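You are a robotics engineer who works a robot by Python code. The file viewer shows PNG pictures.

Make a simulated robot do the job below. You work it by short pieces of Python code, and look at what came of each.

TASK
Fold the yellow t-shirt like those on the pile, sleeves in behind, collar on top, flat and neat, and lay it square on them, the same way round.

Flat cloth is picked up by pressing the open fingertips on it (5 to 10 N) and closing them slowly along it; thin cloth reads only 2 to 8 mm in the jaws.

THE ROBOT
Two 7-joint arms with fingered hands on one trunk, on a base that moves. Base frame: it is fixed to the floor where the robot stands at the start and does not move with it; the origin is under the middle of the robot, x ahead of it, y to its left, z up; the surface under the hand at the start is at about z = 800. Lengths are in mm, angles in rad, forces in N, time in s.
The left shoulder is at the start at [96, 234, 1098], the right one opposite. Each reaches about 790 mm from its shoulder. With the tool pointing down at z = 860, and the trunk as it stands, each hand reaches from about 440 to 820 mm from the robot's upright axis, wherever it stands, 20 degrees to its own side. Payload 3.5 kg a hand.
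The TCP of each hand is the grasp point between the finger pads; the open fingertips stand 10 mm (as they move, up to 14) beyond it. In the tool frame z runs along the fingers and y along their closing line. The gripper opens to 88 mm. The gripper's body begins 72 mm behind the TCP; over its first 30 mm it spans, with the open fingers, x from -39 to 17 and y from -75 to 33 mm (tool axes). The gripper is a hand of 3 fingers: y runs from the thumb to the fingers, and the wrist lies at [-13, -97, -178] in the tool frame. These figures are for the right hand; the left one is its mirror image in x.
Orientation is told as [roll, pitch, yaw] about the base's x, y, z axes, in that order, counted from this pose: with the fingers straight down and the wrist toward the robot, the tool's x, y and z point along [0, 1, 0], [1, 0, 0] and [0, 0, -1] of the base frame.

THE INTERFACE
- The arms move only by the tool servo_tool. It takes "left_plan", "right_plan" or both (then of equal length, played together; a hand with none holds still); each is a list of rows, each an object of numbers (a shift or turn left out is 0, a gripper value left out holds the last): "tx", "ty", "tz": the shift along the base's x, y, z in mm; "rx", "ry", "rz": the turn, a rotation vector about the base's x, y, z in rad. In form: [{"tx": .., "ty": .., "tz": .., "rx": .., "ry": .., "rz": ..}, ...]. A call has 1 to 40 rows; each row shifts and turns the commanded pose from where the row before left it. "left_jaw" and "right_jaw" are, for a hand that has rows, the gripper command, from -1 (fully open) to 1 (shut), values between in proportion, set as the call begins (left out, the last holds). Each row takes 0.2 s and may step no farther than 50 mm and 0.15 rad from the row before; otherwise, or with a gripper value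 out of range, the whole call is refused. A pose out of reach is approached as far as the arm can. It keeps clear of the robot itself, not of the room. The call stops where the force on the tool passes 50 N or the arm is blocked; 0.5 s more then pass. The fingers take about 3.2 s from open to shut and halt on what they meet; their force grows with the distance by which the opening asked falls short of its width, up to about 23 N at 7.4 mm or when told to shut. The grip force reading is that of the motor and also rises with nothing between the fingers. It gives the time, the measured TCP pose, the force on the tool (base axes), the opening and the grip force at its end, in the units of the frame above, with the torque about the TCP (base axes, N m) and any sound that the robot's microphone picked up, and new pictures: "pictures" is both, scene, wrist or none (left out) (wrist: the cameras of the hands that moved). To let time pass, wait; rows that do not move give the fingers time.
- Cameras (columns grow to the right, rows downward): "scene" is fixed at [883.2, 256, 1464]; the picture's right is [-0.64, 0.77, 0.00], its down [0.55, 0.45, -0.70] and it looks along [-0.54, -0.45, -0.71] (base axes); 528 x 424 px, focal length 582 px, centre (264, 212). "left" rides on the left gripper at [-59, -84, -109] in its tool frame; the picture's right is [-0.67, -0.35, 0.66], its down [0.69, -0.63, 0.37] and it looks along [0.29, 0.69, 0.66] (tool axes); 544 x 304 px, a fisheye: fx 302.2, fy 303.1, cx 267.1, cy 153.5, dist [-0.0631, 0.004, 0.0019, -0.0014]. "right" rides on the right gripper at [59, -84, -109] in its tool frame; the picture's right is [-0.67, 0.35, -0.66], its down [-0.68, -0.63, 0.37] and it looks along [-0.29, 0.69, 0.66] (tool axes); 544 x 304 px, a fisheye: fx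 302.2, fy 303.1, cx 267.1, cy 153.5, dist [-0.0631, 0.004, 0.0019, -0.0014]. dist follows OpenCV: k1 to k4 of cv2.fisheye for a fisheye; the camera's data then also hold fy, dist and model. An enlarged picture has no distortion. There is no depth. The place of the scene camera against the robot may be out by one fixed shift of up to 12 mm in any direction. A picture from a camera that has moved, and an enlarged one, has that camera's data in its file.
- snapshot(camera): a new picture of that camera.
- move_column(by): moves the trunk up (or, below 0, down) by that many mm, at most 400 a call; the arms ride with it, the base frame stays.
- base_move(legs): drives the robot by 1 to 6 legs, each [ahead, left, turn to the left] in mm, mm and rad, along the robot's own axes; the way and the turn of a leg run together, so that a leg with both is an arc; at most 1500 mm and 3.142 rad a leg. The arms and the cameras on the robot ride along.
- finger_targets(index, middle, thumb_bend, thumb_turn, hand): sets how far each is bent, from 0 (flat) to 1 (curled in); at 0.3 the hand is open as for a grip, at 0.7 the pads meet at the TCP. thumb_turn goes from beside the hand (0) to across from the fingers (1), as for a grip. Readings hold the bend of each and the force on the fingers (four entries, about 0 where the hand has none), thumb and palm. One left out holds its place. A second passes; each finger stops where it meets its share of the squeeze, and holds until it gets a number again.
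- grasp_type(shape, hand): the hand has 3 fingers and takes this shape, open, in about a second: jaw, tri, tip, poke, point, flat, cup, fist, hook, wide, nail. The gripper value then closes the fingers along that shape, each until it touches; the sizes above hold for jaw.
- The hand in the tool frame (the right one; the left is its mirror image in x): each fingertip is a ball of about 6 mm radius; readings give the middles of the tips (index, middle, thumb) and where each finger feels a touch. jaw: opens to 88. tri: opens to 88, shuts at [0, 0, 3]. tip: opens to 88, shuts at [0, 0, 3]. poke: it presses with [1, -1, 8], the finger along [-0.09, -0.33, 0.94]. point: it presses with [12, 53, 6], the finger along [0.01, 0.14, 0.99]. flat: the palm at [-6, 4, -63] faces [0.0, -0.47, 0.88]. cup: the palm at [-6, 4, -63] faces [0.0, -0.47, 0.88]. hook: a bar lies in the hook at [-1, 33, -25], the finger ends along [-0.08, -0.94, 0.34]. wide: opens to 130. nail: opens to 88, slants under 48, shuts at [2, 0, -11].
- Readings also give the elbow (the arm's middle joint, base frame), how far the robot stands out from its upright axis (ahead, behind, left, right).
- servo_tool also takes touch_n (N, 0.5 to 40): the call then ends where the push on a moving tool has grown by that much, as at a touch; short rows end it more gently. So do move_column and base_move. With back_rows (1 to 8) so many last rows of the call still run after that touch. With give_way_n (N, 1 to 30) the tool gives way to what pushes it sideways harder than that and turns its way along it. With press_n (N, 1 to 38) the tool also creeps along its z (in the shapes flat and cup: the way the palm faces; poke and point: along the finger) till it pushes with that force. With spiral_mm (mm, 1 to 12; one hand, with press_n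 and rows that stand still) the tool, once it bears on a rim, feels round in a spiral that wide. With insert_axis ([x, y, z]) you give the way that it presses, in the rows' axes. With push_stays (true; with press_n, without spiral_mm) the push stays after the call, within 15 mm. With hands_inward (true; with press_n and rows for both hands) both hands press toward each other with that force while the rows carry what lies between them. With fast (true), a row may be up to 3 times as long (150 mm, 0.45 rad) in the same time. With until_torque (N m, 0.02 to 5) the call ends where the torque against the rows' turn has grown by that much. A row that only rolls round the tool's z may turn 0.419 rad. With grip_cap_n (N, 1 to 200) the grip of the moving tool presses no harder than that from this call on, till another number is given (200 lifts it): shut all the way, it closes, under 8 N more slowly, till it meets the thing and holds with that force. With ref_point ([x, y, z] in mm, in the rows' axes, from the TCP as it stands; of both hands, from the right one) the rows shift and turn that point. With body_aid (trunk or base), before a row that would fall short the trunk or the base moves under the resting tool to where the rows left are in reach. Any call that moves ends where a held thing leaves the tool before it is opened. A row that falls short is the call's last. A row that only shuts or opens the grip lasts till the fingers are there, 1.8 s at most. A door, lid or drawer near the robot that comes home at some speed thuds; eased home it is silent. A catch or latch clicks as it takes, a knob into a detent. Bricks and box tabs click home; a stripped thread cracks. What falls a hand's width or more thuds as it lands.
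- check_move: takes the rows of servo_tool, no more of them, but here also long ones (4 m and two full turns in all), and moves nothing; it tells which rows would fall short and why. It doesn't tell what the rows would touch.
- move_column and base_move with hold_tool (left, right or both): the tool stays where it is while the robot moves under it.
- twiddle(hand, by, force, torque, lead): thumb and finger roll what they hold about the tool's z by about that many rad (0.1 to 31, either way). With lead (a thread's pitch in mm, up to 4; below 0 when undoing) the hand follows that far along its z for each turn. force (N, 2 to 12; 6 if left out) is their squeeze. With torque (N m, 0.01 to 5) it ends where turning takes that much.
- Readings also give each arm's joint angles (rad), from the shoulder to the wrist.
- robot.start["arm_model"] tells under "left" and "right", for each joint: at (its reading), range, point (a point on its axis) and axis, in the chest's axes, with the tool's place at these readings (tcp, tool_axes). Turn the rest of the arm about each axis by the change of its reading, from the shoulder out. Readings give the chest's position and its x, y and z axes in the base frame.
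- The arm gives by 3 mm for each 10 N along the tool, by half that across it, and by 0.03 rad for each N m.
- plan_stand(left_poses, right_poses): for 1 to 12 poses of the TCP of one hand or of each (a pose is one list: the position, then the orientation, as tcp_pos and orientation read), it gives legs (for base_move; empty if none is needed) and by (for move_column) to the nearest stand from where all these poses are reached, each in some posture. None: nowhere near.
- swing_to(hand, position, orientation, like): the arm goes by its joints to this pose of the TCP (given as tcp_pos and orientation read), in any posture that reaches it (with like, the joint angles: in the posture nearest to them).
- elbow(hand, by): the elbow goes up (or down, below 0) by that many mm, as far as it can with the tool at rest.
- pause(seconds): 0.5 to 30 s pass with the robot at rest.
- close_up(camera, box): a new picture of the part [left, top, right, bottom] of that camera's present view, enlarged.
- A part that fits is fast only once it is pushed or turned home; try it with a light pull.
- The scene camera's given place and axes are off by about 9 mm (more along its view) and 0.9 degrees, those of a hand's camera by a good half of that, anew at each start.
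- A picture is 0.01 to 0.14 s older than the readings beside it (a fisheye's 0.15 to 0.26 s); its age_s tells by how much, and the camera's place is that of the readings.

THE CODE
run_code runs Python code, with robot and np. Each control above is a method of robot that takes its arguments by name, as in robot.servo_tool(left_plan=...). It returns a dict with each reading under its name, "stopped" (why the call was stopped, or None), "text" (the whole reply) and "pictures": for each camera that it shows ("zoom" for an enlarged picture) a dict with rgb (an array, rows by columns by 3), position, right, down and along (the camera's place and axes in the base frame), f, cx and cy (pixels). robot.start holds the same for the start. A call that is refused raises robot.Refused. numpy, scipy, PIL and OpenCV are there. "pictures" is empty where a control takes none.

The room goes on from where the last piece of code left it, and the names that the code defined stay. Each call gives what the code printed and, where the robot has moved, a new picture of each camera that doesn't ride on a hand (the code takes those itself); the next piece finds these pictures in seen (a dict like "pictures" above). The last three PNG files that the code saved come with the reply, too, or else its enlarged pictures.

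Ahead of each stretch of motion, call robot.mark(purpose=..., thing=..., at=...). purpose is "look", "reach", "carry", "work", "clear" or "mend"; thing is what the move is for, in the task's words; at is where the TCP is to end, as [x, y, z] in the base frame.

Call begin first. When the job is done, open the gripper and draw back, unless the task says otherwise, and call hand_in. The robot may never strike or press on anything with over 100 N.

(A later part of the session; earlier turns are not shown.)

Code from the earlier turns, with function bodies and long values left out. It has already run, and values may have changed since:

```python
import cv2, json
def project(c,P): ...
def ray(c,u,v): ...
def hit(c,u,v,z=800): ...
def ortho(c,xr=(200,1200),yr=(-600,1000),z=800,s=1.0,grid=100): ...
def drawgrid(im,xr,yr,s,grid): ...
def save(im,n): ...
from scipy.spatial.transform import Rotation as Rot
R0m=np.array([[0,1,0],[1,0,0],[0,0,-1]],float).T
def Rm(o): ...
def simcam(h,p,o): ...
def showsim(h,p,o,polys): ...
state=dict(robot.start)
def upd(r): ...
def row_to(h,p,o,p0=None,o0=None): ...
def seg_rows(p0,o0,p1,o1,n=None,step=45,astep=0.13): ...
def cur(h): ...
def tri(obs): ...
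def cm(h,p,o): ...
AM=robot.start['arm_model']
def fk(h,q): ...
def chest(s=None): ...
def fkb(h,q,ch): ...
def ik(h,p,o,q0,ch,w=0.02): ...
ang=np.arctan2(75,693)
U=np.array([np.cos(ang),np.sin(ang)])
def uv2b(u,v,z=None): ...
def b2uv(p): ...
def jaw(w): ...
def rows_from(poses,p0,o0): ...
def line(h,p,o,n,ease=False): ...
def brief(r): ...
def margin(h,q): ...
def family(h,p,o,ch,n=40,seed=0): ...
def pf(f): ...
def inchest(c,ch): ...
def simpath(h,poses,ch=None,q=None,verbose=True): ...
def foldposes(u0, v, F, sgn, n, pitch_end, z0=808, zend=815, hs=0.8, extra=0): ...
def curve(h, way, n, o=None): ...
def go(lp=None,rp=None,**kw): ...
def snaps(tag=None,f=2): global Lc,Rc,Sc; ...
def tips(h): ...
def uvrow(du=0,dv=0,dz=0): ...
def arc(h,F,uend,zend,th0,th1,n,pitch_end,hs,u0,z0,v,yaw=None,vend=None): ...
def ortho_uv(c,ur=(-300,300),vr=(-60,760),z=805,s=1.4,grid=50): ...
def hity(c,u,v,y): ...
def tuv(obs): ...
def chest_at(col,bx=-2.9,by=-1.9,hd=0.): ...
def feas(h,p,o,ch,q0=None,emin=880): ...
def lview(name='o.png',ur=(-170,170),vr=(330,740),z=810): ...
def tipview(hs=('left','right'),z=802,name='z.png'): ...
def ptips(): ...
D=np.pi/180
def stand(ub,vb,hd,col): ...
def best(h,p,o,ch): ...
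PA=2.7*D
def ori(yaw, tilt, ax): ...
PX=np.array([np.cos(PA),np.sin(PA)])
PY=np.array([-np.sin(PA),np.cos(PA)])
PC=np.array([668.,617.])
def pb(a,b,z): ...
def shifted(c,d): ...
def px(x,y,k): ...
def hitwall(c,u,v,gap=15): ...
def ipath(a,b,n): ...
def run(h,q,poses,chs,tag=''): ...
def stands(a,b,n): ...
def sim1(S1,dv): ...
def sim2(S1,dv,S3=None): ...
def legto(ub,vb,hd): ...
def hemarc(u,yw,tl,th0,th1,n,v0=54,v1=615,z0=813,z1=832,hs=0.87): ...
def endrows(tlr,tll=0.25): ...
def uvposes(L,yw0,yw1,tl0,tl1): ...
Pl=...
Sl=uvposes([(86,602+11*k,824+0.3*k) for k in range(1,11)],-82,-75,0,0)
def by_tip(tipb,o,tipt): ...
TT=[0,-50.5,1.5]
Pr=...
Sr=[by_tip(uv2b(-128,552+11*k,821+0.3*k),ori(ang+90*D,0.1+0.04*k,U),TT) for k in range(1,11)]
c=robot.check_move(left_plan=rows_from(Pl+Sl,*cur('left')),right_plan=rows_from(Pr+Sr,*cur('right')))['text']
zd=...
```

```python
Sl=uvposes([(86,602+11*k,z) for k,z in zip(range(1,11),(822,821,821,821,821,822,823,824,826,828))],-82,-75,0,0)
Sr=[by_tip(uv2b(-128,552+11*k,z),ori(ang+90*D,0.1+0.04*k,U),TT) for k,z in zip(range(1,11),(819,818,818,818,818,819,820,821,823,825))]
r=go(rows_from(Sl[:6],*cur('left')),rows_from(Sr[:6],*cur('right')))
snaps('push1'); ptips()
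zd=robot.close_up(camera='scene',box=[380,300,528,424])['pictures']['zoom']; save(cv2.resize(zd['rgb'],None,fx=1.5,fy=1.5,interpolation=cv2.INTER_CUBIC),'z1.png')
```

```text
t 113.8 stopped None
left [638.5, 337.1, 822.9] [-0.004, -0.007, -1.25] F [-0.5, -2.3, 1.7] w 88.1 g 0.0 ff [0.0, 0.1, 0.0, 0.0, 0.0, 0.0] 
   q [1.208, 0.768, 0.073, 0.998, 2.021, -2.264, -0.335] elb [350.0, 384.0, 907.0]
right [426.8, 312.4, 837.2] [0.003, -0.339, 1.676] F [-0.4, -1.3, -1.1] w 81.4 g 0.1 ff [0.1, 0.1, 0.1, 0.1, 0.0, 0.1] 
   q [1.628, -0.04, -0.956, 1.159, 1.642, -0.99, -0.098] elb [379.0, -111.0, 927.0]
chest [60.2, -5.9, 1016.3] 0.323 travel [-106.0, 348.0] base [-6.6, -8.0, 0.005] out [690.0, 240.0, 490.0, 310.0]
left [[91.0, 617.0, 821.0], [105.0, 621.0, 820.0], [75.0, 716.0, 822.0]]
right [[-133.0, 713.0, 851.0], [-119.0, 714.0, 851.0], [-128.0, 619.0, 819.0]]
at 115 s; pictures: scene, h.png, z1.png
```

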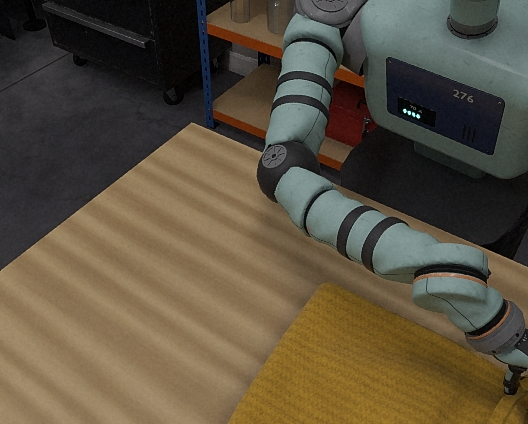

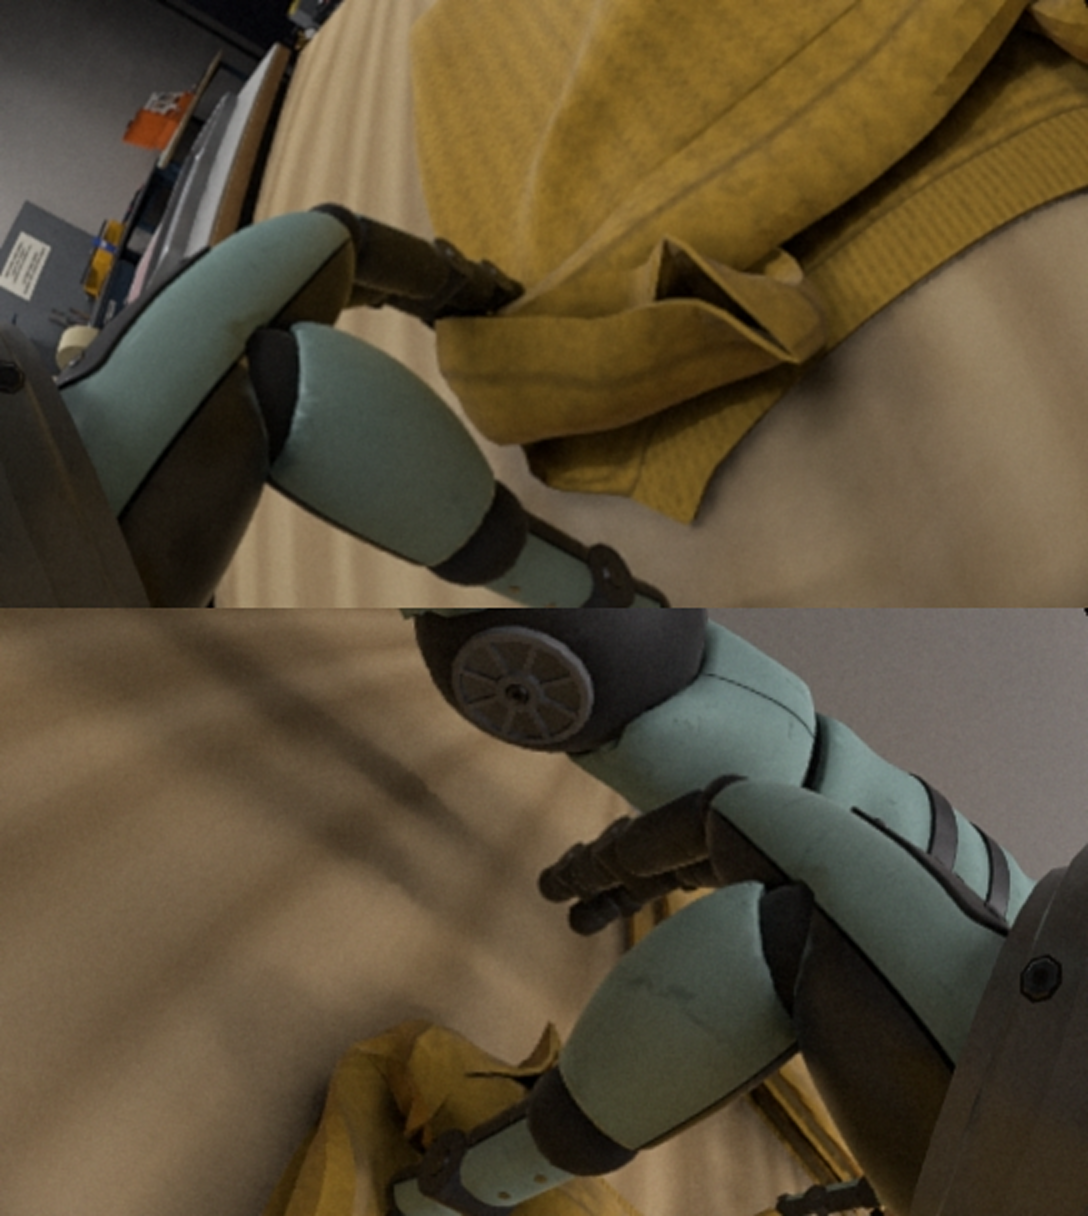

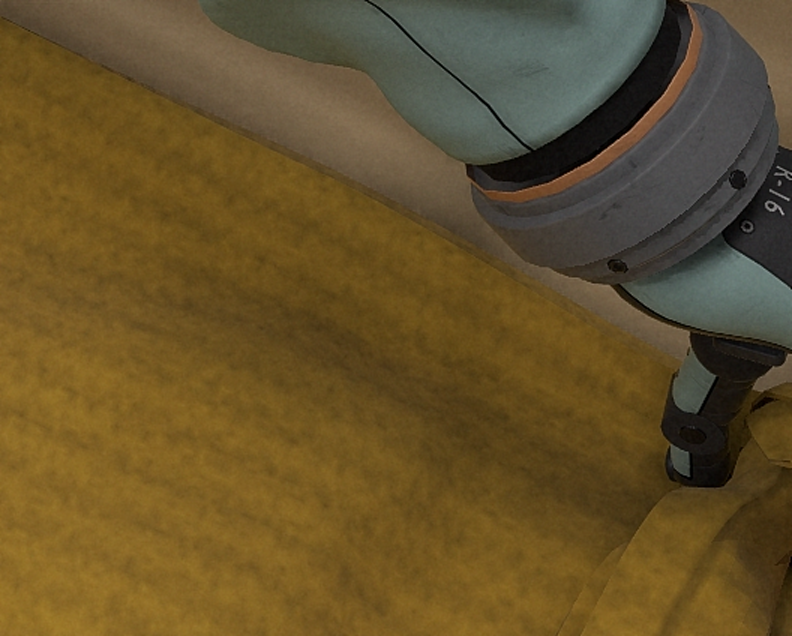

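```python
Sl=uvposes([(86,v,z) for v,z in ((680,826),(692,830),(704,832),(716,832),(726,831))],-78,-72,0,0)
Sr=[by_tip(uv2b(-128,v,z),ori(ang+90*D,t,U),TT) for v,z,t in ((630,822,0.39),(642,826,0.44),(654,828,0.49),(666,828,0.53),(676,827,0.56))]
r=go(rows_from(Sl,*cur('left')),rows_from(Sr,*cur('right')))
snaps('push2'); ptips()
```

```text
t 119.6 stopped None
left [633.0, 395.5, 830.3] [0.002, 0.0, -1.154] F [-1.1, -1.9, 0.5] w 87.7 g 0.1 ff [0.0, 0.1, 0.0, 0.1, 0.1, 0.0] 
   q [1.203, 0.878, 0.073, 0.92, 2.035, -2.222, -0.389] elb [339.0, 410.0, 923.0]
right [421.4, 363.8, 854.4] [-0.002, -0.56, 1.681] F [-1.0, -0.8, -0.5] w 81.8 g 0.1 ff [0.0, 0.1, 0.0, 0.0, 0.0, 0.0] 
   q [1.669, -0.12, -1.005, 1.005, 1.792, -0.674, -0.403] elb [367.0, -87.0, 933.0]
chest [60.3, -5.3, 1015.6] 0.324 travel [-106.0, 348.0] base [-6.6, -8.0, 0.005] out [690.0, 240.0, 550.0, 320.0]
left [[97.0, 676.0, 828.0], [110.0, 682.0, 827.0], [71.0, 774.0, 829.0]]
right [[-133.0, 761.0, 879.0], [-119.0, 762.0, 878.0], [-127.0, 674.0, 826.0]]
at 120 s; pictures: scene, h.png
```

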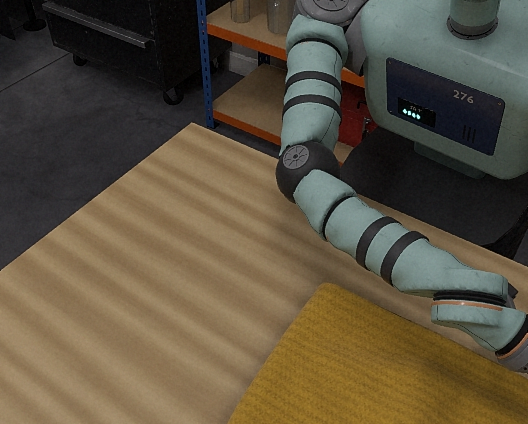

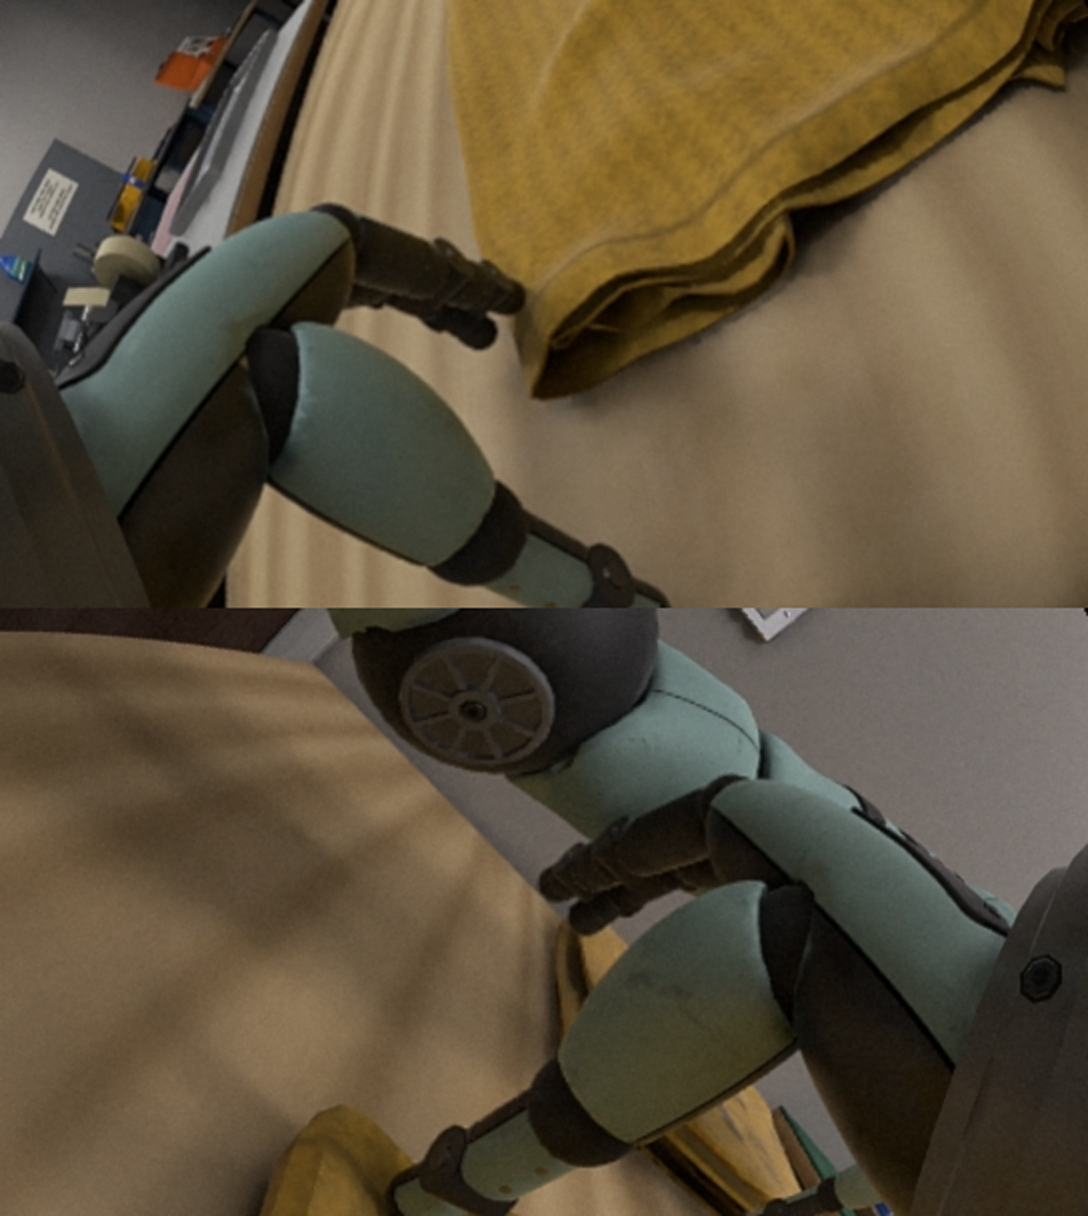

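```python
Lpush=Lc
lp=curve('left',[uv2b(86,730,900),uv2b(70,690,985)],7,[0,0.1,ang-72*D]); rp=curve('right',[uv2b(-128,715,905),uv2b(-135,600,940)],7,[0,0,ang+80*D])
robot.mark(purpose='reach',thing='fold of the yellow t-shirt',at=uv2b(80,365,815).tolist())
r=go(lp,rp,left_jaw=jaw(70),right_jaw=jaw(70))
snaps('above3')
save(np.hstack([ortho_uv(c,ur=(-200,170),vr=(320,760),z=815,s=1.2) for c in (Sc,Lc,Lpush)]),'o.png')
```

```text
t 122.4 stopped None
left [621.1, 357.2, 985.4] [-0.002, 0.103, -1.148] F [0.1, -0.8, -0.3] w 72.9 g 0.1 ff [0.1, 0.0, 0.0, 0.0, 0.0, 0.1] 
   q [1.545, 1.023, -0.225, 0.976, 2.403, -2.491, 0.091] elb [357.0, 410.0, 1018.0]
right [426.2, 245.8, 940.6] [0.005, -0.003, 1.504] F [-0.5, 0.7, 0.1] w 69.2 g 0.1 ff [0.0, 0.1, 0.1, 0.0, 0.1, 0.1] 
   q [2.213, 0.253, -1.325, 1.314, 2.119, -1.089, 0.354] elb [395.0, -140.0, 1111.0]
chest [60.3, -5.8, 1015.7] 0.324 travel [-106.0, 348.0] base [-6.6, -8.0, 0.005] out [680.0, 240.0, 500.0, 300.0]
at 122 s; pictures: scene, h.png, o.png
```

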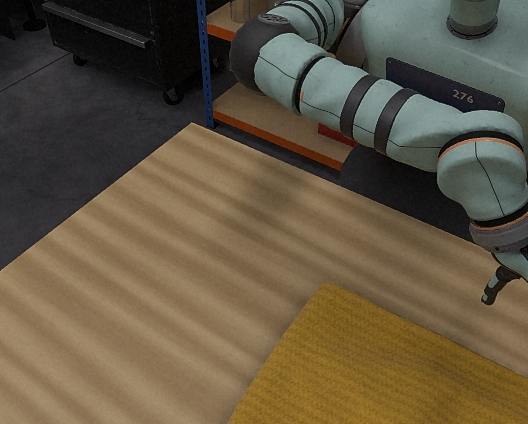

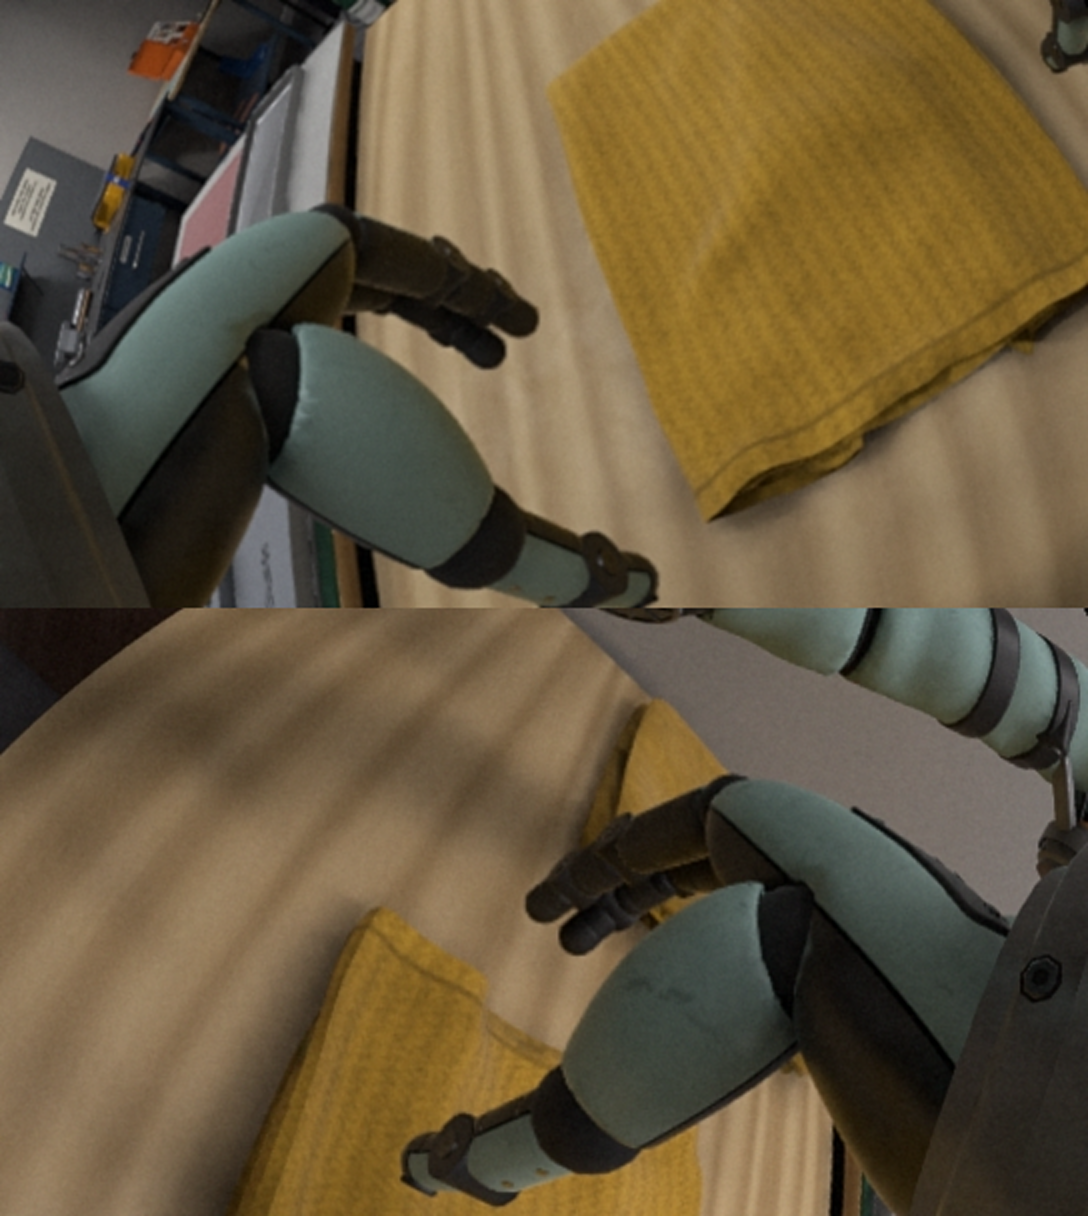

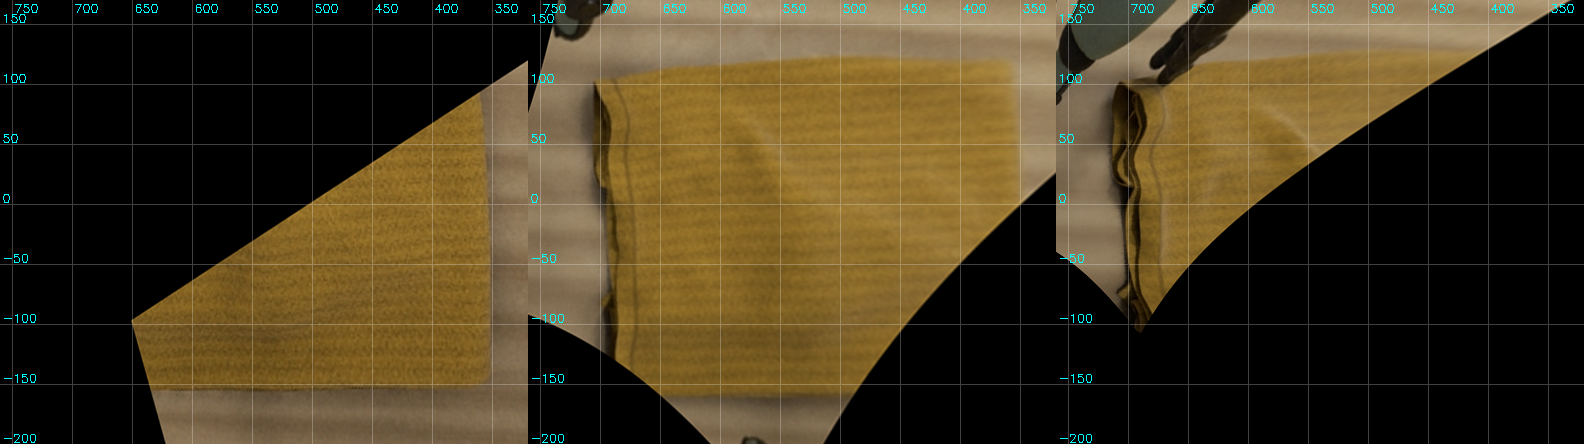

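```python
b0=b2uv(state['robot x, y, heading']); S_now=(b0[0],b0[1],(state['robot x, y, heading'][2]-ang)/D,-65); print(S_now)
YW={'left':-75*D,'right':75*D}
def pair(c,psi,half,z,tau,dyaw=None):
    # c: middle between hands; psi: direction from right to left hand; tau: lean of each hand, fingers toward the right-hand normal of that line
    ax=np.array([np.cos(psi),np.sin(psi)]); out={}
    for h,s in(('left',1),('right',-1)):
        out[h]=(np.r_[np.array(c)+s*half*ax,z],ori(psi+YW[h],-tau[h],ax))
    return out
def carry_path(c1,z1,tl,tr,n=24):
    c0=uv2b(-19,372); P=[]
    for k in range(1,n+1):
        t=k/n; sm=lambda a,b: (lambda s:3*s*s-2*s**3)(np.clip((t-a)/(b-a),0,1))
        z=818+(z1-818)*(0.5*np.clip(t/0.7,0,1)+0.5*sm(0,0.7)); w=sm(0.3,1.0); m=sm(0.1,1.0)
        P.append(pair(c0+(np.array(c1)-c0)*m,ang+(PA+np.pi/2-ang-0.1)*w,114,z,{'left':-0.11+(tl+0.11)*sm(0.05,1),'right':-0.11+(tr+0.11)*sm(0.3,1)}))
    return P
Q={}
for h,u in(('left',95),('right',-133)):
    q=np.array(state[h+'_joint angles']); G=(uv2b(u,368,818),ori(ang+YW[h],0.11,U))
    Q[h]=run(h,q,ipath(cur(h),G,8),chest(),'pick')
for c1,tl,tr in (((620,60),0.9,1.4),((660,120),1.0,1.6),((600,0),0.8,1.2)):
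    P=carry_path(c1,1190,tl,tr); print(c1,tl,tr)
    for h in('left','right'): run(h,Q[h],[p[h] for p in P],chest(),'carry')
```

```text
(np.float64(-593.1386568351209), np.float64(394.10778191736927), np.float64(-5.890322285038807), -65)
  pick l err0 m0.46 zmin927 ywall406 q[ 1.5  0.3 -0.4  0.9  1.6 -1.8 -0.1] elb[406. 228. 930.]
  pick r err0 m0.49 zmin984 ywall114 q[ 1.7  1.  -1.4  2.   1.7 -0.8  0.2] elb[ 391. -377. 1033.]
(620, 60) 0.9 1.4
  carry l err0 m0.56 zmin935 ywall344 q[ 1.6  0.7 -0.2  1.9  0.9 -2.1  1.5] elb[400. 330. 986.]
  carry r err14 m0.03 zmin997 ywall-24 q[ 2.1  0.7 -0.7  1.5  2.  -2.4 -1. ] elb[ 407. -268. 1125.]
(660, 120) 1.0 1.6
  carry l err0 m0.64 zmin935 ywall359 q[ 1.4  0.7 -0.1  1.9  0.7 -1.7  1.2] elb[387. 350. 954.]
  carry r err1 m0.03 zmin997 ywall34 q[ 2.   0.4 -0.5  1.3  1.3 -2.3 -1.2] elb[ 417. -191. 1078.]
(600, 0) 0.8 1.2
  carry l err0 m0.51 zmin935 ywall318 q[ 1.7  0.6 -0.4  1.9  1.1 -2.3  1.8] elb[ 412.  293. 1022.]
  carry r err25 m0.03 zmin997 ywall-86 q[ 2.2  0.9 -0.9  1.4  2.3 -2.3 -1. ] elb[ 372. -329. 1171.]
at 122 s; pictures: none, as the robot has not moved
```

```python
def fastrun(h,q,poses,ch):
    # damped least squares, like the arm's own controller
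    q=np.array(q,float); rng=np.array(AM[h]['range']); log=[]
    m=AM[h]; A0=np.array(m['axis']); A0=A0/np.linalg.norm(A0,axis=1)[:,None]; Pt=np.array(m['point']); at=np.array(m['at'])
    for i,(p,o) in enumerate(poses):
        c=ch[i] if isinstance(ch,list) else ch
        Rt=c[1].T@Rm(o); pt=c[1].T@(np.array(p)-c[0])
        for it in range(4):
            R=np.eye(3); t=np.zeros(3); ax=[]; ps=[]
            for j in range(7):
                ax.append(R@A0[j]); ps.append(R@Pt[j]+t); Ri=cv2.Rodrigues(A0[j]*(q[j]-at[j]))[0]; t=R@(Pt[j]-Ri@Pt[j])+t; R=R@Ri
            P=R@np.array(m['tcp'])+t; Rc=R@np.array(m['tool_axes']).T; ax=np.array(ax); ps=np.array(ps)
            e=np.r_[(pt-P)/300,cv2.Rodrigues(Rt@Rc.T)[0].ravel()]
            J=np.vstack([np.cross(ax,P-ps).T/300,ax.T]); q=q+J.T@np.linalg.solve(J@J.T+1e-3*np.eye(6),e)
        log.append((q.copy(),ps@c[1].T+c[0],np.linalg.norm(e[:3])*300+100*np.linalg.norm(e[3:]),min(np.min(q-rng[:,0]),np.min(rng[:,1]-q))))
    return log
def show(log,step=3):
    for q,pts,e,m in log[step-1::step]: print('   ',q.round(2),'elb',pts[3].round(),'j5',pts[4].round(),'j6',pts[5].round(),'e',round(e),'m',round(m,2))
P=carry_path((660,120),1190,1.0,1.6); show(fastrun('right',Q['right'],[p['right'] for p in P],chest()),2)
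```

```text
[ 1.81  0.98 -1.39  2.03  1.83 -0.79  0.25] elb [ 391. -375. 1051.] j5 [ 430. -288. 1040.] j6 [ 453.  -97. 1014.] e 0 m 0.48
    [ 1.89  1.   -1.35  2.02  1.96 -0.86  0.25] elb [ 388. -374. 1074.] j5 [ 428. -287. 1071.] j6 [ 454.  -96. 1055.] e 0 m 0.5
    [ 1.98  1.   -1.3   1.95  2.12 -0.95  0.23] elb [ 385. -368. 1099.] j5 [ 428. -282. 1106.] j6 [ 460.  -90. 1105.] e 0 m 0.56
    [ 2.08  0.97 -1.26  1.83  2.29 -1.08  0.21] elb [ 384. -353. 1124.] j5 [ 429. -271. 1142.] j6 [ 470.  -81. 1160.] e 0 m 0.57
    [ 2.21  0.88 -1.25  1.59  2.54 -1.38  0.13] elb [ 384. -319. 1156.] j5 [ 434. -243. 1187.] j6 [ 489.  -62. 1227.] e 0 m 0.32
    [ 2.38  0.72 -1.29  1.23  2.79 -1.82  0.03] elb [ 376. -262. 1191.] j5 [ 433. -197. 1233.] j6 [ 509.  -29. 1295.] e 0 m 0.08
    [ 2.52  0.51 -1.36  0.83  2.95 -2.27 -0.12] elb [ 357. -193. 1217.] j5 [ 420. -141. 1267.] j6 [ 514.    9. 1348.] e 0 m -0.09
    [ 2.6   0.37 -1.35  0.59  2.84 -2.49 -0.4 ] elb [ 338. -146. 1223.] j5 [ 402. -101. 1279.] j6 [ 502.   36. 1373.] e 0 m 0.03
    [ 2.54  0.45 -1.26  0.84  2.42 -2.3  -0.72] elb [ 350. -173. 1219.] j5 [ 407. -116. 1271.] j6 [ 483.   41. 1357.] e 0 m 0.42
    [ 2.43  0.56 -1.17  1.13  2.03 -2.09 -0.94] elb [ 372. -211. 1199.] j5 [ 419. -143. 1247.] j6 [ 472.   28. 1323.] e 0 m 0.54
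    [ 2.32  0.62 -1.11  1.3   1.75 -1.91 -1.12] elb [ 386. -238. 1176.] j5 [ 430. -165. 1221.] j6 [ 471.   11. 1294.] e 0 m 0.65
    [ 2.28  0.64 -1.09  1.35  1.64 -1.83 -1.18] elb [ 391. -247. 1167.] j5 [ 434. -174. 1210.] j6 [ 473.    3. 1282.] e 0 m 0.69
at 122 s; pictures: none, as the robot has not moved
```

```python
def smf(t,a,b): s=np.clip((t-a)/(b-a),0,1); return 3*s*s-2*s**3
def carry_path2(c1,z1,tl,tr,tz,tw,tm,ttr,psi1,n=26,c0=None,z0=818,half=114):
    c0=uv2b(-19,372) if c0 is None else c0; P=[]
    for k in range(1,n+1):
        t=k/n; z=z0+(z1-z0)*(0.6*np.clip(t/tz,0,1)+0.4*smf(t,0,tz))
        P.append(pair(c0+(np.array(c1)-c0)*smf(t,*tm),ang+(psi1-ang)*smf(t,*tw),half,z,{'left':-0.11+(tl+0.11)*smf(t,0.05,0.9),'right':-0.11+(tr+0.11)*smf(t,*ttr)}))
    return P
rs=np.random.RandomState(1); res=[]
for i in range(150):
    a=dict(c1=(rs.uniform(600,740),rs.uniform(-40,180)),z1=1190,tl=1.0,tr=rs.uniform(1.4,1.9),tz=rs.uniform(0.75,1),tw=(rs.uniform(0.2,0.45),1),tm=(rs.uniform(0,0.4),rs.uniform(0.7,1)),ttr=(rs.uniform(0.02,0.3),rs.uniform(0.6,1)),psi1=PA+np.pi/2-0.12)
    P=carry_path2(**a); lr=fastrun('right',Q['right'],[p['right'] for p in P],chest())
    res.append((min(l[3] for l in lr)-0.01*max(l[2] for l in lr),min(l[0][1] for l in lr),a))
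res.sort(key=lambda x:-x[0])
for s,q2,a in res[:6]: print(round(s,2),round(q2,2),{k:np.round(v,2) for k,v in a.items()})
a=res[0][2]; P=carry_path2(**a)
show(fastrun('right',Q['right'],[p['right'] for p in P],chest())); print(); show(fastrun('left',Q['left'],[p['left'] for p in P],chest()))
```

```text
0.35 0.41 {'c1': array([698.85,  65.17]), 'z1': np.int64(1190), 'tl': np.float64(1.0), 'tr': np.float64(1.46), 'tz': np.float64(0.99), 'tw': array([0.24, 1.  ]), 'tm': array([0.08, 0.83]), 'ttr': array([0.13, 0.66]), 'psi1': np.float64(1.5)}
0.34 0.61 {'c1': array([668.21,  52.4 ]), 'z1': np.int64(1190), 'tl': np.float64(1.0), 'tr': np.float64(1.53), 'tz': np.float64(0.98), 'tw': array([0.21, 1.  ]), 'tm': array([0.33, 0.76]), 'ttr': array([0.21, 0.74]), 'psi1': np.float64(1.5)}
0.33 0.32 {'c1': array([722.23, 104.36]), 'z1': np.int64(1190), 'tl': np.float64(1.0), 'tr': np.float64(1.81), 'tz': np.float64(0.99), 'tw': array([0.21, 1.  ]), 'tm': array([0.09, 0.72]), 'ttr': array([0.14, 0.95]), 'psi1': np.float64(1.5)}
0.33 0.32 {'c1': array([719.  , 125.25]), 'z1': np.int64(1190), 'tl': np.float64(1.0), 'tr': np.float64(1.69), 'tz': np.float64(0.98), 'tw': array([0.22, 1.  ]), 'tm': array([0.4 , 0.72]), 'ttr': array([0.08, 0.77]), 'psi1': np.float64(1.5)}
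0.33 0.59 {'c1': array([688.83,  51.06]), 'z1': np.int64(1190), 'tl': np.float64(1.0), 'tr': np.float64(1.9), 'tz': np.float64(0.98), 'tw': array([0.24, 1.  ]), 'tm': array([0.16, 0.84]), 'ttr': array([0.18, 0.91]), 'psi1': np.float64(1.5)}
0.33 0.67 {'c1': array([623.44,  17.89]), 'z1': np.int64(1190), 'tl': np.float64(1.0), 'tr': np.float64(1.44), 'tz': np.float64(0.99), 'tw': array([0.26, 1.  ]), 'tm': array([0.26, 0.73]), 'ttr': array([0.08, 0.8 ]), 'psi1': np.float64(1.5)}
    [ 1.81  0.98 -1.38  2.03  1.83 -0.8   0.25] elb [ 391. -375. 1052.] j5 [ 431. -288. 1041.] j6 [ 454.  -97. 1016.] e 0 m 0.49
    [ 1.99  0.92 -1.4   1.92  2.03 -1.    0.29] elb [ 396. -347. 1093.] j5 [ 437. -260. 1090.] j6 [ 464.  -69. 1071.] e 0 m 0.59
    [ 2.27  0.7  -1.52  1.61  2.36 -1.49  0.28] elb [ 396. -264. 1155.] j5 [ 441. -179. 1158.] j6 [ 482.   10. 1140.] e 0 m 0.51
    [ 2.45  0.46 -1.66  1.3   2.51 -1.96  0.14] elb [ 375. -181. 1187.] j5 [ 425. -100. 1193.] j6 [ 482.   84. 1169.] e 0 m 0.35
    [ 2.49  0.44 -1.69  1.32  2.28 -2.11 -0.09] elb [ 367. -173. 1195.] j5 [ 415.  -89. 1200.] j6 [ 468.   95. 1172.] e 0 m 0.48
    [ 2.41  0.59 -1.51  1.4   1.96 -2.02 -0.49] elb [ 380. -223. 1188.] j5 [ 427. -142. 1204.] j6 [ 479.   46. 1205.] e 0 m 0.56
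    [ 2.32  0.7  -1.32  1.34  1.81 -1.85 -0.96] elb [ 386. -260. 1175.] j5 [ 439. -187. 1208.] j6 [ 502.   -8. 1250.] e 0 m 0.64
    [ 2.3   0.73 -1.2   1.24  1.8  -1.76 -1.3 ] elb [ 385. -269. 1174.] j5 [ 444. -207. 1217.] j6 [ 519.  -42. 1287.] e 0 m 0.67

    [ 1.56  0.35 -0.35  0.9   1.61 -1.85 -0.08] elb [410. 232. 944.] j5 [501. 205. 959.] j6 [ 659.  123. 1036.] e 0 m 0.75
    [ 1.63  0.37 -0.28  0.81  1.68 -1.84 -0.13] elb [415. 233. 967.] j5 [507. 213. 984.] j6 [ 670.  146. 1066.] e 0 m 0.77
    [ 1.68  0.42 -0.18  0.72  1.72 -1.75 -0.19] elb [418. 242. 990.] j5 [ 512.  233. 1008.] j6 [ 681.  188. 1092.] e 0 m 0.68
    [ 1.62  0.5  -0.1   0.86  1.67 -1.57 -0.09] elb [413. 274. 980.] j5 [ 505.  269. 1007.] j6 [ 666.  236. 1111.] e 0 m 0.83
    [ 1.49  0.57 -0.06  1.16  1.46 -1.31  0.16] elb [401. 307. 951.] j5 [486. 301. 994.] j6 [ 626.  263. 1125.] e 0 m 0.97
    [ 1.4   0.6  -0.04  1.45  1.03 -1.16  0.54] elb [391. 323. 929.] j5 [466. 308. 987.] j6 [ 576.  254. 1137.] e 0 m 1.0
    [ 1.4   0.54 -0.03  1.63  0.62 -1.28  0.88] elb [393. 306. 922.] j5 [457. 284. 990.] j6 [ 535.  220. 1156.] e 0 m 0.88
    [ 1.48  0.47 -0.03  1.7   0.43 -1.49  1.03] elb [403. 281. 936.] j5 [ 456.  255. 1012.] j6 [ 509.  188. 1187.] e 0 m 0.82
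at 122 s; pictures: none, as the robot has not moved
```

```python
CA=dict(c1=(680,60),z1=1190,tl=1.0,tr=1.7,tz=1.0,tw=(0.25,1),tm=(0.12,0.82),ttr=(0.14,0.85),psi1=1.45)
P=carry_path2(**CA); QE={}
for h in('left','right'):
    lg=fastrun(h,Q[h],[p[h] for p in P],chest()); QE[h]=lg[-1][0]; print(h,round(min(l[3] for l in lg),2))
def ppair(a,z,tl,tr,b=0,dpsi=0): return pair(PC+a*PX+b*PY,PA+np.pi/2+dpsi,114,z,{'left':tl,'right':tr})
def wallm(pts): return (pts[1:6,1]-0.1*(pts[1:6,0]-408)).max()
def summ(tag,lg):
    print(f"  {tag} e{max(l[2] for l in lg):.0f} m{min(l[3] for l in lg):.2f} wall{max(wallm(l[1]) for l in lg):.0f} zmin{min(l[1][3:6,2].min() for l in lg):.0f} q{lg[-1][0].round(1)} elb{lg[-1][1][3].round()} sh{lg[-1][1][1].round()}")
    return lg[-1][0]
def simplace(S,back,amax=175,Q0=None):
    print(S,uv2b(*S[:2]).round(),back)
    for h in('left','right'):
        q=(Q0 or QE)[h]; ch=stand(*S); Pp,R,_=fkb(h,q,stand(S[0],S[1],S[2],-65)); P0=(Pp,Rot.from_matrix(R@R0m.T).as_euler('xyz'))
        T=ppair(amax,1185,1.1,1.9)[h]
        q=summ(h+' out',fastrun(h,q,ipath(P0,T,8),ch))
        seq=[ppair(amax-(amax+153)*t,1185-(1185-865)*t,1.1-0.6*t,1.9-0.9*t)[h] for t in np.linspace(0,1,25)]
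        Sx=np.array(S,float); n=len(back)+1; idx=np.linspace(0,24,n+1).astype(int)
        for i in range(n):
            q=summ(h+f' lay{i}',fastrun(h,q,seq[idx[i]+1:idx[i+1]+1],stand(*Sx)))
            if i<n-1:
                S2=Sx+np.array(back[i]); q=fastrun(h,q,[seq[idx[i+1]]]*5,stands(Sx,S2,5))[-1][0]; Sx=S2
simplace((-560,760,6,-80),[(-220,-30,0,0)])
simplace((-560,730,10,-80),[(-200,-30,0,0)])
```

```text
left 0.74
right 0.34
(-560, 760, 6, -80) [-13. 359.] [(-220, -30, 0, 0)]
  left out e8 m0.06 wall730 zmin946 q[ 2.2  0.5 -0.3  0.1  0.3 -0.2  0.6] elb[ 362.  679. 1077.] sh[  75.  616. 1006.]
  left lay0 e0 m-1.37 wall729 zmin1080 q[ 2.6  0.8  0.4 -1.3  0.   0.5 -0.3] elb[ 244.  712. 1244.] sh[  71.  612. 1017.]
  left lay1 e94 m-0.94 wall723 zmin975 q[ 2.   0.1 -1.1 -0.9  2.6 -0.7 -0.8] elb[ 153.  488. 1011.] sh[-140.  562. 1006.]
  right out e61 m0.06 wall456 zmin1096 q[ 2.3  0.2 -1.4  0.2  1.2 -0.9 -1.9] elb[ 355.  388. 1096.] sh[ 171.  163. 1012.]
  right lay0 e19 m-1.01 wall472 zmin1099 q[ 2.6 -0.4 -0.9 -1.   1.7 -1.1 -2.5] elb[ 239.  446. 1099.] sh[ 168.  164. 1016.]
  right lay1 e420 m-1.35 wall559 zmin963 q[ 2.   0.1 -0.5  0.3  1.2 -1.6 -1.7] elb[ 186.  305. 1036.] sh[ -43.  109. 1007.]
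(-560, 730, 10, -80) [-10. 330.] [(-200, -30, 0, 0)]
  left out e50 m-0.11 wall723 zmin947 q[ 2.2  0.4 -0.8 -0.1  0.4 -0.   0.9] elb[ 347.  677. 1047.] sh[  60.  592. 1005.]
  left lay0 e11 m-1.28 wall793 zmin1075 q[ 2.4  0.9  0.9 -1.2  0.3  0.5 -1. ] elb[ 221.  774. 1188.] sh[  58.  589. 1013.]
  left lay1 e69 m-0.93 wall711 zmin975 q[ 2.1  0.1 -1.  -0.9  2.6 -0.7 -0.9] elb[ 161.  485. 1029.] sh[-135.  540. 1007.]
  right out e68 m0.02 wall458 zmin1098 q[ 2.3  0.2 -1.3  0.1  1.2 -0.9 -2. ] elb[ 348.  388. 1098.] sh[ 187.  147. 1013.]
  right lay0 e17 m-1.01 wall472 zmin1103 q[ 2.6 -0.4 -0.9 -1.   1.6 -1.1 -2.5] elb[ 241.  431. 1103.] sh[ 184.  147. 1016.]
  right lay1 e277 m-0.50 wall477 zmin1023 q[ 2.2 -0.1 -0.8 -0.2  1.4 -1.4 -2. ] elb[ 178.  330. 1053.] sh[  -7.   95. 1009.]
at 122 s; pictures: none, as the robot has not moved
```

```python
def reach_a(h,S,tau,dy=0,z=1172,b=0,q4min=0.33):
    ch=stand(*S); lo,hi=60,260
    q=np.array([2.1,0.6,-0.8,0.8,0.4,-0.5,1.1] if h=='left' else [2.2,0.4,-1.3,0.7,1.1,-1.1,-1.7])
    best_=None
    for a in range(60,240,6):
        s=1 if h=='left' else -1
        pose=(np.r_[PC+a*PX+(s*114+b)*PY,z],ori(PA+np.pi/2+YW[h]+dy*D,-tau,PY))
        lg=fastrun(h,q,[pose]*(4 if best_ is None else 1),ch); q=lg[-1][0]
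        if q[3]<q4min or lg[-1][2]>2 or lg[-1][3]<0.05: break
        best_=(a,q.copy(),lg[-1][1])
    return best_
for S in ((-560,790,6,-65),(-560,790,10,-65),(-540,790,8,-70),(-520,780,8,-70)):
    ch=stand(*S); print(S,uv2b(*S[:2]).round())
    for h,taus,dys in(('left',(1.0,1.2,1.4),(0,)),('right',(1.7,2.0,2.3),(0,-15))):
        o=[]
        for dy in dys:
            for t in taus:
                b=reach_a(h,S,t,dy); o.append((t,dy,b[0] if b else None))
        print('  ',h,o,'sh',b[2][1].round() if b else None)
```

```text
(-560, 790, 6, -65) [-16. 389.]
   left [(1.0, 0, 162), (1.2, 0, 168), (1.4, 0, 168)] sh [  64.  645. 1023.]
   right [(1.7, 0, 132), (2.0, 0, 168), (2.3, 0, 180), (1.7, -15, 150), (2.0, -15, 180), (2.3, -15, 186)] sh [ 161.  191. 1028.]
(-560, 790, 10, -65) [-16. 389.]
   left [(1.0, 0, 144), (1.2, 0, 150), (1.4, 0, 150)] sh [  46.  649. 1023.]
   right [(1.7, 0, 156), (2.0, 0, 186), (2.3, 0, 198), (1.7, -15, 168), (2.0, -15, 198), (2.3, -15, 210)] sh [ 175.  204. 1027.]
(-540, 790, 8, -70) [  4. 391.]
   left [(1.0, 0, 174), (1.2, 0, 180), (1.4, 0, 180)] sh [  77.  650. 1017.]
   right [(1.7, 0, 162), (2.0, 0, 198), (2.3, 0, 210), (1.7, -15, 180), (2.0, -15, 210), (2.3, -15, 222)] sh [ 190.  200. 1021.]
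(-520, 780, 8, -70) [ 25. 384.]
   left [(1.0, 0, 192), (1.2, 0, 204), (1.4, 0, 198)] sh [  98.  642. 1017.]
   right [(1.7, 0, 180), (2.0, 0, 216), (2.3, 0, 228), (1.7, -15, 192), (2.0, -15, 228), (2.3, -15, 234)] sh [ 211.  192. 1022.]
at 122 s; pictures: none, as the robot has not moved
```

```python
YW['right']=70*D
Q['right']=run('right',np.array(state['right_joint angles']),ipath(cur('right'),(uv2b(-133,368,818),ori(ang+YW['right'],0.11,U)),8),chest(),'pick')
CA=dict(c1=(690,60),z1=1185,tl=1.05,tr=1.8,tz=1.0,tw=(0.25,1),tm=(0.12,0.82),ttr=(0.14,0.9),psi1=1.43)
P=carry_path2(**CA); QE={}
for h in('left','right'):
    lg=fastrun(h,Q[h],[p[h] for p in P],chest()); QE[h]=lg[-1][0]; print(h,round(min(l[3] for l in lg),2),lg[-1][1][3].round())
def simplace(S,back,cuts,amax=160,Q0=None,tl=(1.2,0.45),tr=(2.05,1.0),verbose=False):
    print(S,uv2b(*S[:2]).round(),back)
    for h in('left','right'):
        q=(Q0 or QE)[h]; ch=stand(*S); Pp,R,_=fkb(h,q,stand(S[0],S[1],S[2],-65)); P0=(Pp,Rot.from_matrix(R@R0m.T).as_euler('xyz'))
        T=ppair(amax,1175,tl[0],tr[0])[h]
        q=summ(h+' out',fastrun(h,q,ipath(P0,T,8),ch))
        seq=[ppair(amax-(amax+153)*t,1175-(1175-865)*t,tl[0]+(tl[1]-tl[0])*t,tr[0]+(tr[1]-tr[0])*t)[h] for t in np.linspace(0,1,25)]
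        Sx=np.array(S,float); idx=[0]+cuts+[24]
        for i in range(len(idx)-1):
            lg=fastrun(h,q,seq[idx[i]+1:idx[i+1]+1],stand(*Sx)); q=summ(h+f' lay{i}',lg)
            if verbose and h=='left': show(lg,2)
            if i<len(idx)-2:
                S2=Sx+np.array(back[i]); q=summ(h+'  base',fastrun(h,q,[seq[idx[i+1]]]*5,stands(Sx,S2,5))); Sx=S2
simplace((-556,785,5,-85),[(-110,-40,0,0)],[11],verbose=True)
simplace((-556,785,5,-85),[(-60,-30,0,0),(-70,-30,0,0)],[6,15])
```

```text
pick r err0 m0.46 zmin984 ywall114 q[ 1.8  1.  -1.5  2.1  1.6 -0.7  0.4] elb[ 391. -377. 1041.]
left 0.74 [404. 262. 930.]
right 0.4 [ 374. -308. 1180.]
(-556, 785, 5, -85) [-12. 385.] [(-110, -40, 0, 0)]
  left out e0 m0.74 wall737 zmin927 q[ 1.8  0.5 -0.1  0.8  0.  -0.5  0.9] elb[ 376.  715. 1001.] sh[ 83. 641. 996.]
  left lay0 e0 m0.75 wall765 zmin843 q[ 1.3  0.5  0.   1.8  0.5 -1.4  0.9] elb[321. 756. 843.] sh[ 79. 643. 986.]
    [ 1.68  0.48 -0.07  1.05  0.14 -0.74  0.87] elb [369. 732. 959.] j5 [ 454.  735. 1003.] j6 [ 595.  715. 1136.] e 0 m 0.89
    [ 1.57  0.49 -0.05  1.25  0.24 -0.92  0.87] elb [360. 742. 927.] j5 [441. 742. 979.] j6 [ 569.  714. 1123.] e 0 m 0.89
    [ 1.47  0.49 -0.02  1.42  0.32 -1.08  0.88] elb [350. 749. 900.] j5 [427. 745. 957.] j6 [ 543.  712. 1110.] e 0 m 0.89
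    [ 1.39  0.48  0.    1.57  0.38 -1.23  0.9 ] elb [339. 754. 876.] j5 [412. 748. 938.] j6 [ 518.  711. 1096.] e 0 m 0.88
    [ 1.31  0.46  0.02  1.7   0.45 -1.36  0.92] elb [327. 756. 854.] j5 [397. 748. 919.] j6 [ 494.  710. 1083.] e 0 m 0.81
  left  base e0 m0.86 wall760 zmin854 q[ 1.5  0.5 -0.   1.1  0.4 -0.9  0.7] elb[244. 710. 915.] sh[-24. 591. 990.]
  left lay1 e0 m0.63 wall759 zmin780 q[ 1.   0.5  0.1  1.9  0.8 -1.7  0.9] elb[145. 733. 780.] sh[-31. 593. 982.]
    [ 1.41  0.54 -0.02  1.29  0.48 -1.09  0.77] elb [231. 717. 888.] j5 [317. 724. 932.] j6 [ 459.  708. 1063.] e 0 m 0.94
    [ 1.32  0.54  0.    1.43  0.53 -1.22  0.8 ] elb [218. 723. 864.] j5 [301. 727. 912.] j6 [ 437.  707. 1049.] e 0 m 0.94
    [ 1.23  0.54  0.03  1.55  0.59 -1.35  0.84] elb [203. 727. 843.] j5 [285. 730. 893.] j6 [ 416.  706. 1035.] e 0 m 0.94
    [ 1.15  0.53  0.04  1.66  0.64 -1.46  0.87] elb [188. 730. 823.] j5 [268. 731. 876.] j6 [ 395.  705. 1021.] e 0 m 0.85
    [ 1.07  0.52  0.06  1.76  0.68 -1.56  0.9 ] elb [171. 732. 805.] j5 [251. 732. 859.] j6 [ 375.  704. 1006.] e 0 m 0.76
    [ 1.    0.51  0.08  1.84  0.73 -1.65  0.92] elb [154. 733. 788.] j5 [233. 732. 843.] j6 [355. 704. 991.] e 0 m 0.67
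  right out e0 m0.60 wall458 zmin1104 q[ 2.3  0.5 -1.4  0.7  1.  -0.9 -1.5] elb[ 442.  278. 1104.] sh[ 172.  186. 1004.]
  right lay0 e0 m0.72 wall464 zmin1101 q[ 2.2  0.7 -1.4  1.5  1.4 -1.5 -1. ] elb[ 459.  194. 1101.] sh[ 173.  185. 1002.]
  right  base e0 m0.61 wall464 zmin1072 q[ 2.2  0.3 -1.3  0.6  1.4 -1.2 -1.6] elb[ 335.  256. 1072.] sh[  68.  134. 1002.]
  right lay1 e0 m0.72 wall469 zmin1034 q[ 2.   0.5 -1.3  1.4  1.8 -1.6 -1. ] elb[ 364.  189. 1034.] sh[ 68. 133. 999.]
(-556, 785, 5, -85) [-12. 385.] [(-60, -30, 0, 0), (-70, -30, 0, 0)]
  left out e0 m0.74 wall737 zmin927 q[ 1.8  0.5 -0.1  0.8  0.  -0.5  0.9] elb[ 376.  715. 1001.] sh[ 83. 641. 996.]
  left lay0 e0 m0.88 wall755 zmin900 q[ 1.5  0.5 -0.   1.4  0.3 -1.1  0.9] elb[350. 749. 900.] sh[ 81. 643. 989.]
  left  base e0 m0.90 wall750 zmin908 q[ 1.6  0.5 -0.1  1.   0.3 -0.8  0.8] elb[305. 714. 949.] sh[ 26. 606. 992.]
  left lay1 e0 m0.82 wall760 zmin837 q[ 1.2  0.5  0.   1.7  0.6 -1.4  0.9] elb[247. 744. 837.] sh[ 22. 607. 985.]
  left  base e0 m0.89 wall755 zmin844 q[ 1.4  0.6 -0.   1.3  0.6 -1.1  0.7] elb[204. 709. 881.] sh[-43. 569. 987.]
  left lay2 e0 m0.74 wall756 zmin795 q[ 1.   0.6  0.1  1.8  0.8 -1.6  0.9] elb[130. 728. 795.] sh[-48. 570. 982.]
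  right out e0 m0.60 wall458 zmin1104 q[ 2.3  0.5 -1.4  0.7  1.  -0.9 -1.5] elb[ 442.  278. 1104.] sh[ 172.  186. 1004.]
  right lay0 e0 m0.72 wall461 zmin1103 q[ 2.2  0.7 -1.3  1.3  1.2 -1.3 -1.2] elb[ 456.  214. 1103.] sh[ 173.  186. 1003.]
  right  base e0 m0.64 wall461 zmin1088 q[ 2.2  0.4 -1.3  0.7  1.2 -1.1 -1.5] elb[ 384.  261. 1088.] sh[ 116.  149. 1003.]
  right lay1 e0 m0.76 wall466 zmin1076 q[ 2.1  0.6 -1.3  1.3  1.5 -1.5 -1.1] elb[ 406.  197. 1076.] sh[ 117.  149. 1001.]
  right  base e0 m0.66 wall466 zmin1059 q[ 2.1  0.3 -1.3  0.7  1.5 -1.3 -1.5] elb[ 317.  241. 1059.] sh[  50.  112. 1002.]
  right lay2 e0 m0.73 wall469 zmin1025 q[ 2.   0.4 -1.3  1.2  1.8 -1.6 -1.1] elb[ 340.  196. 1025.] sh[ 51. 111. 999.]
at 122 s; pictures: none, as the robot has not moved
```

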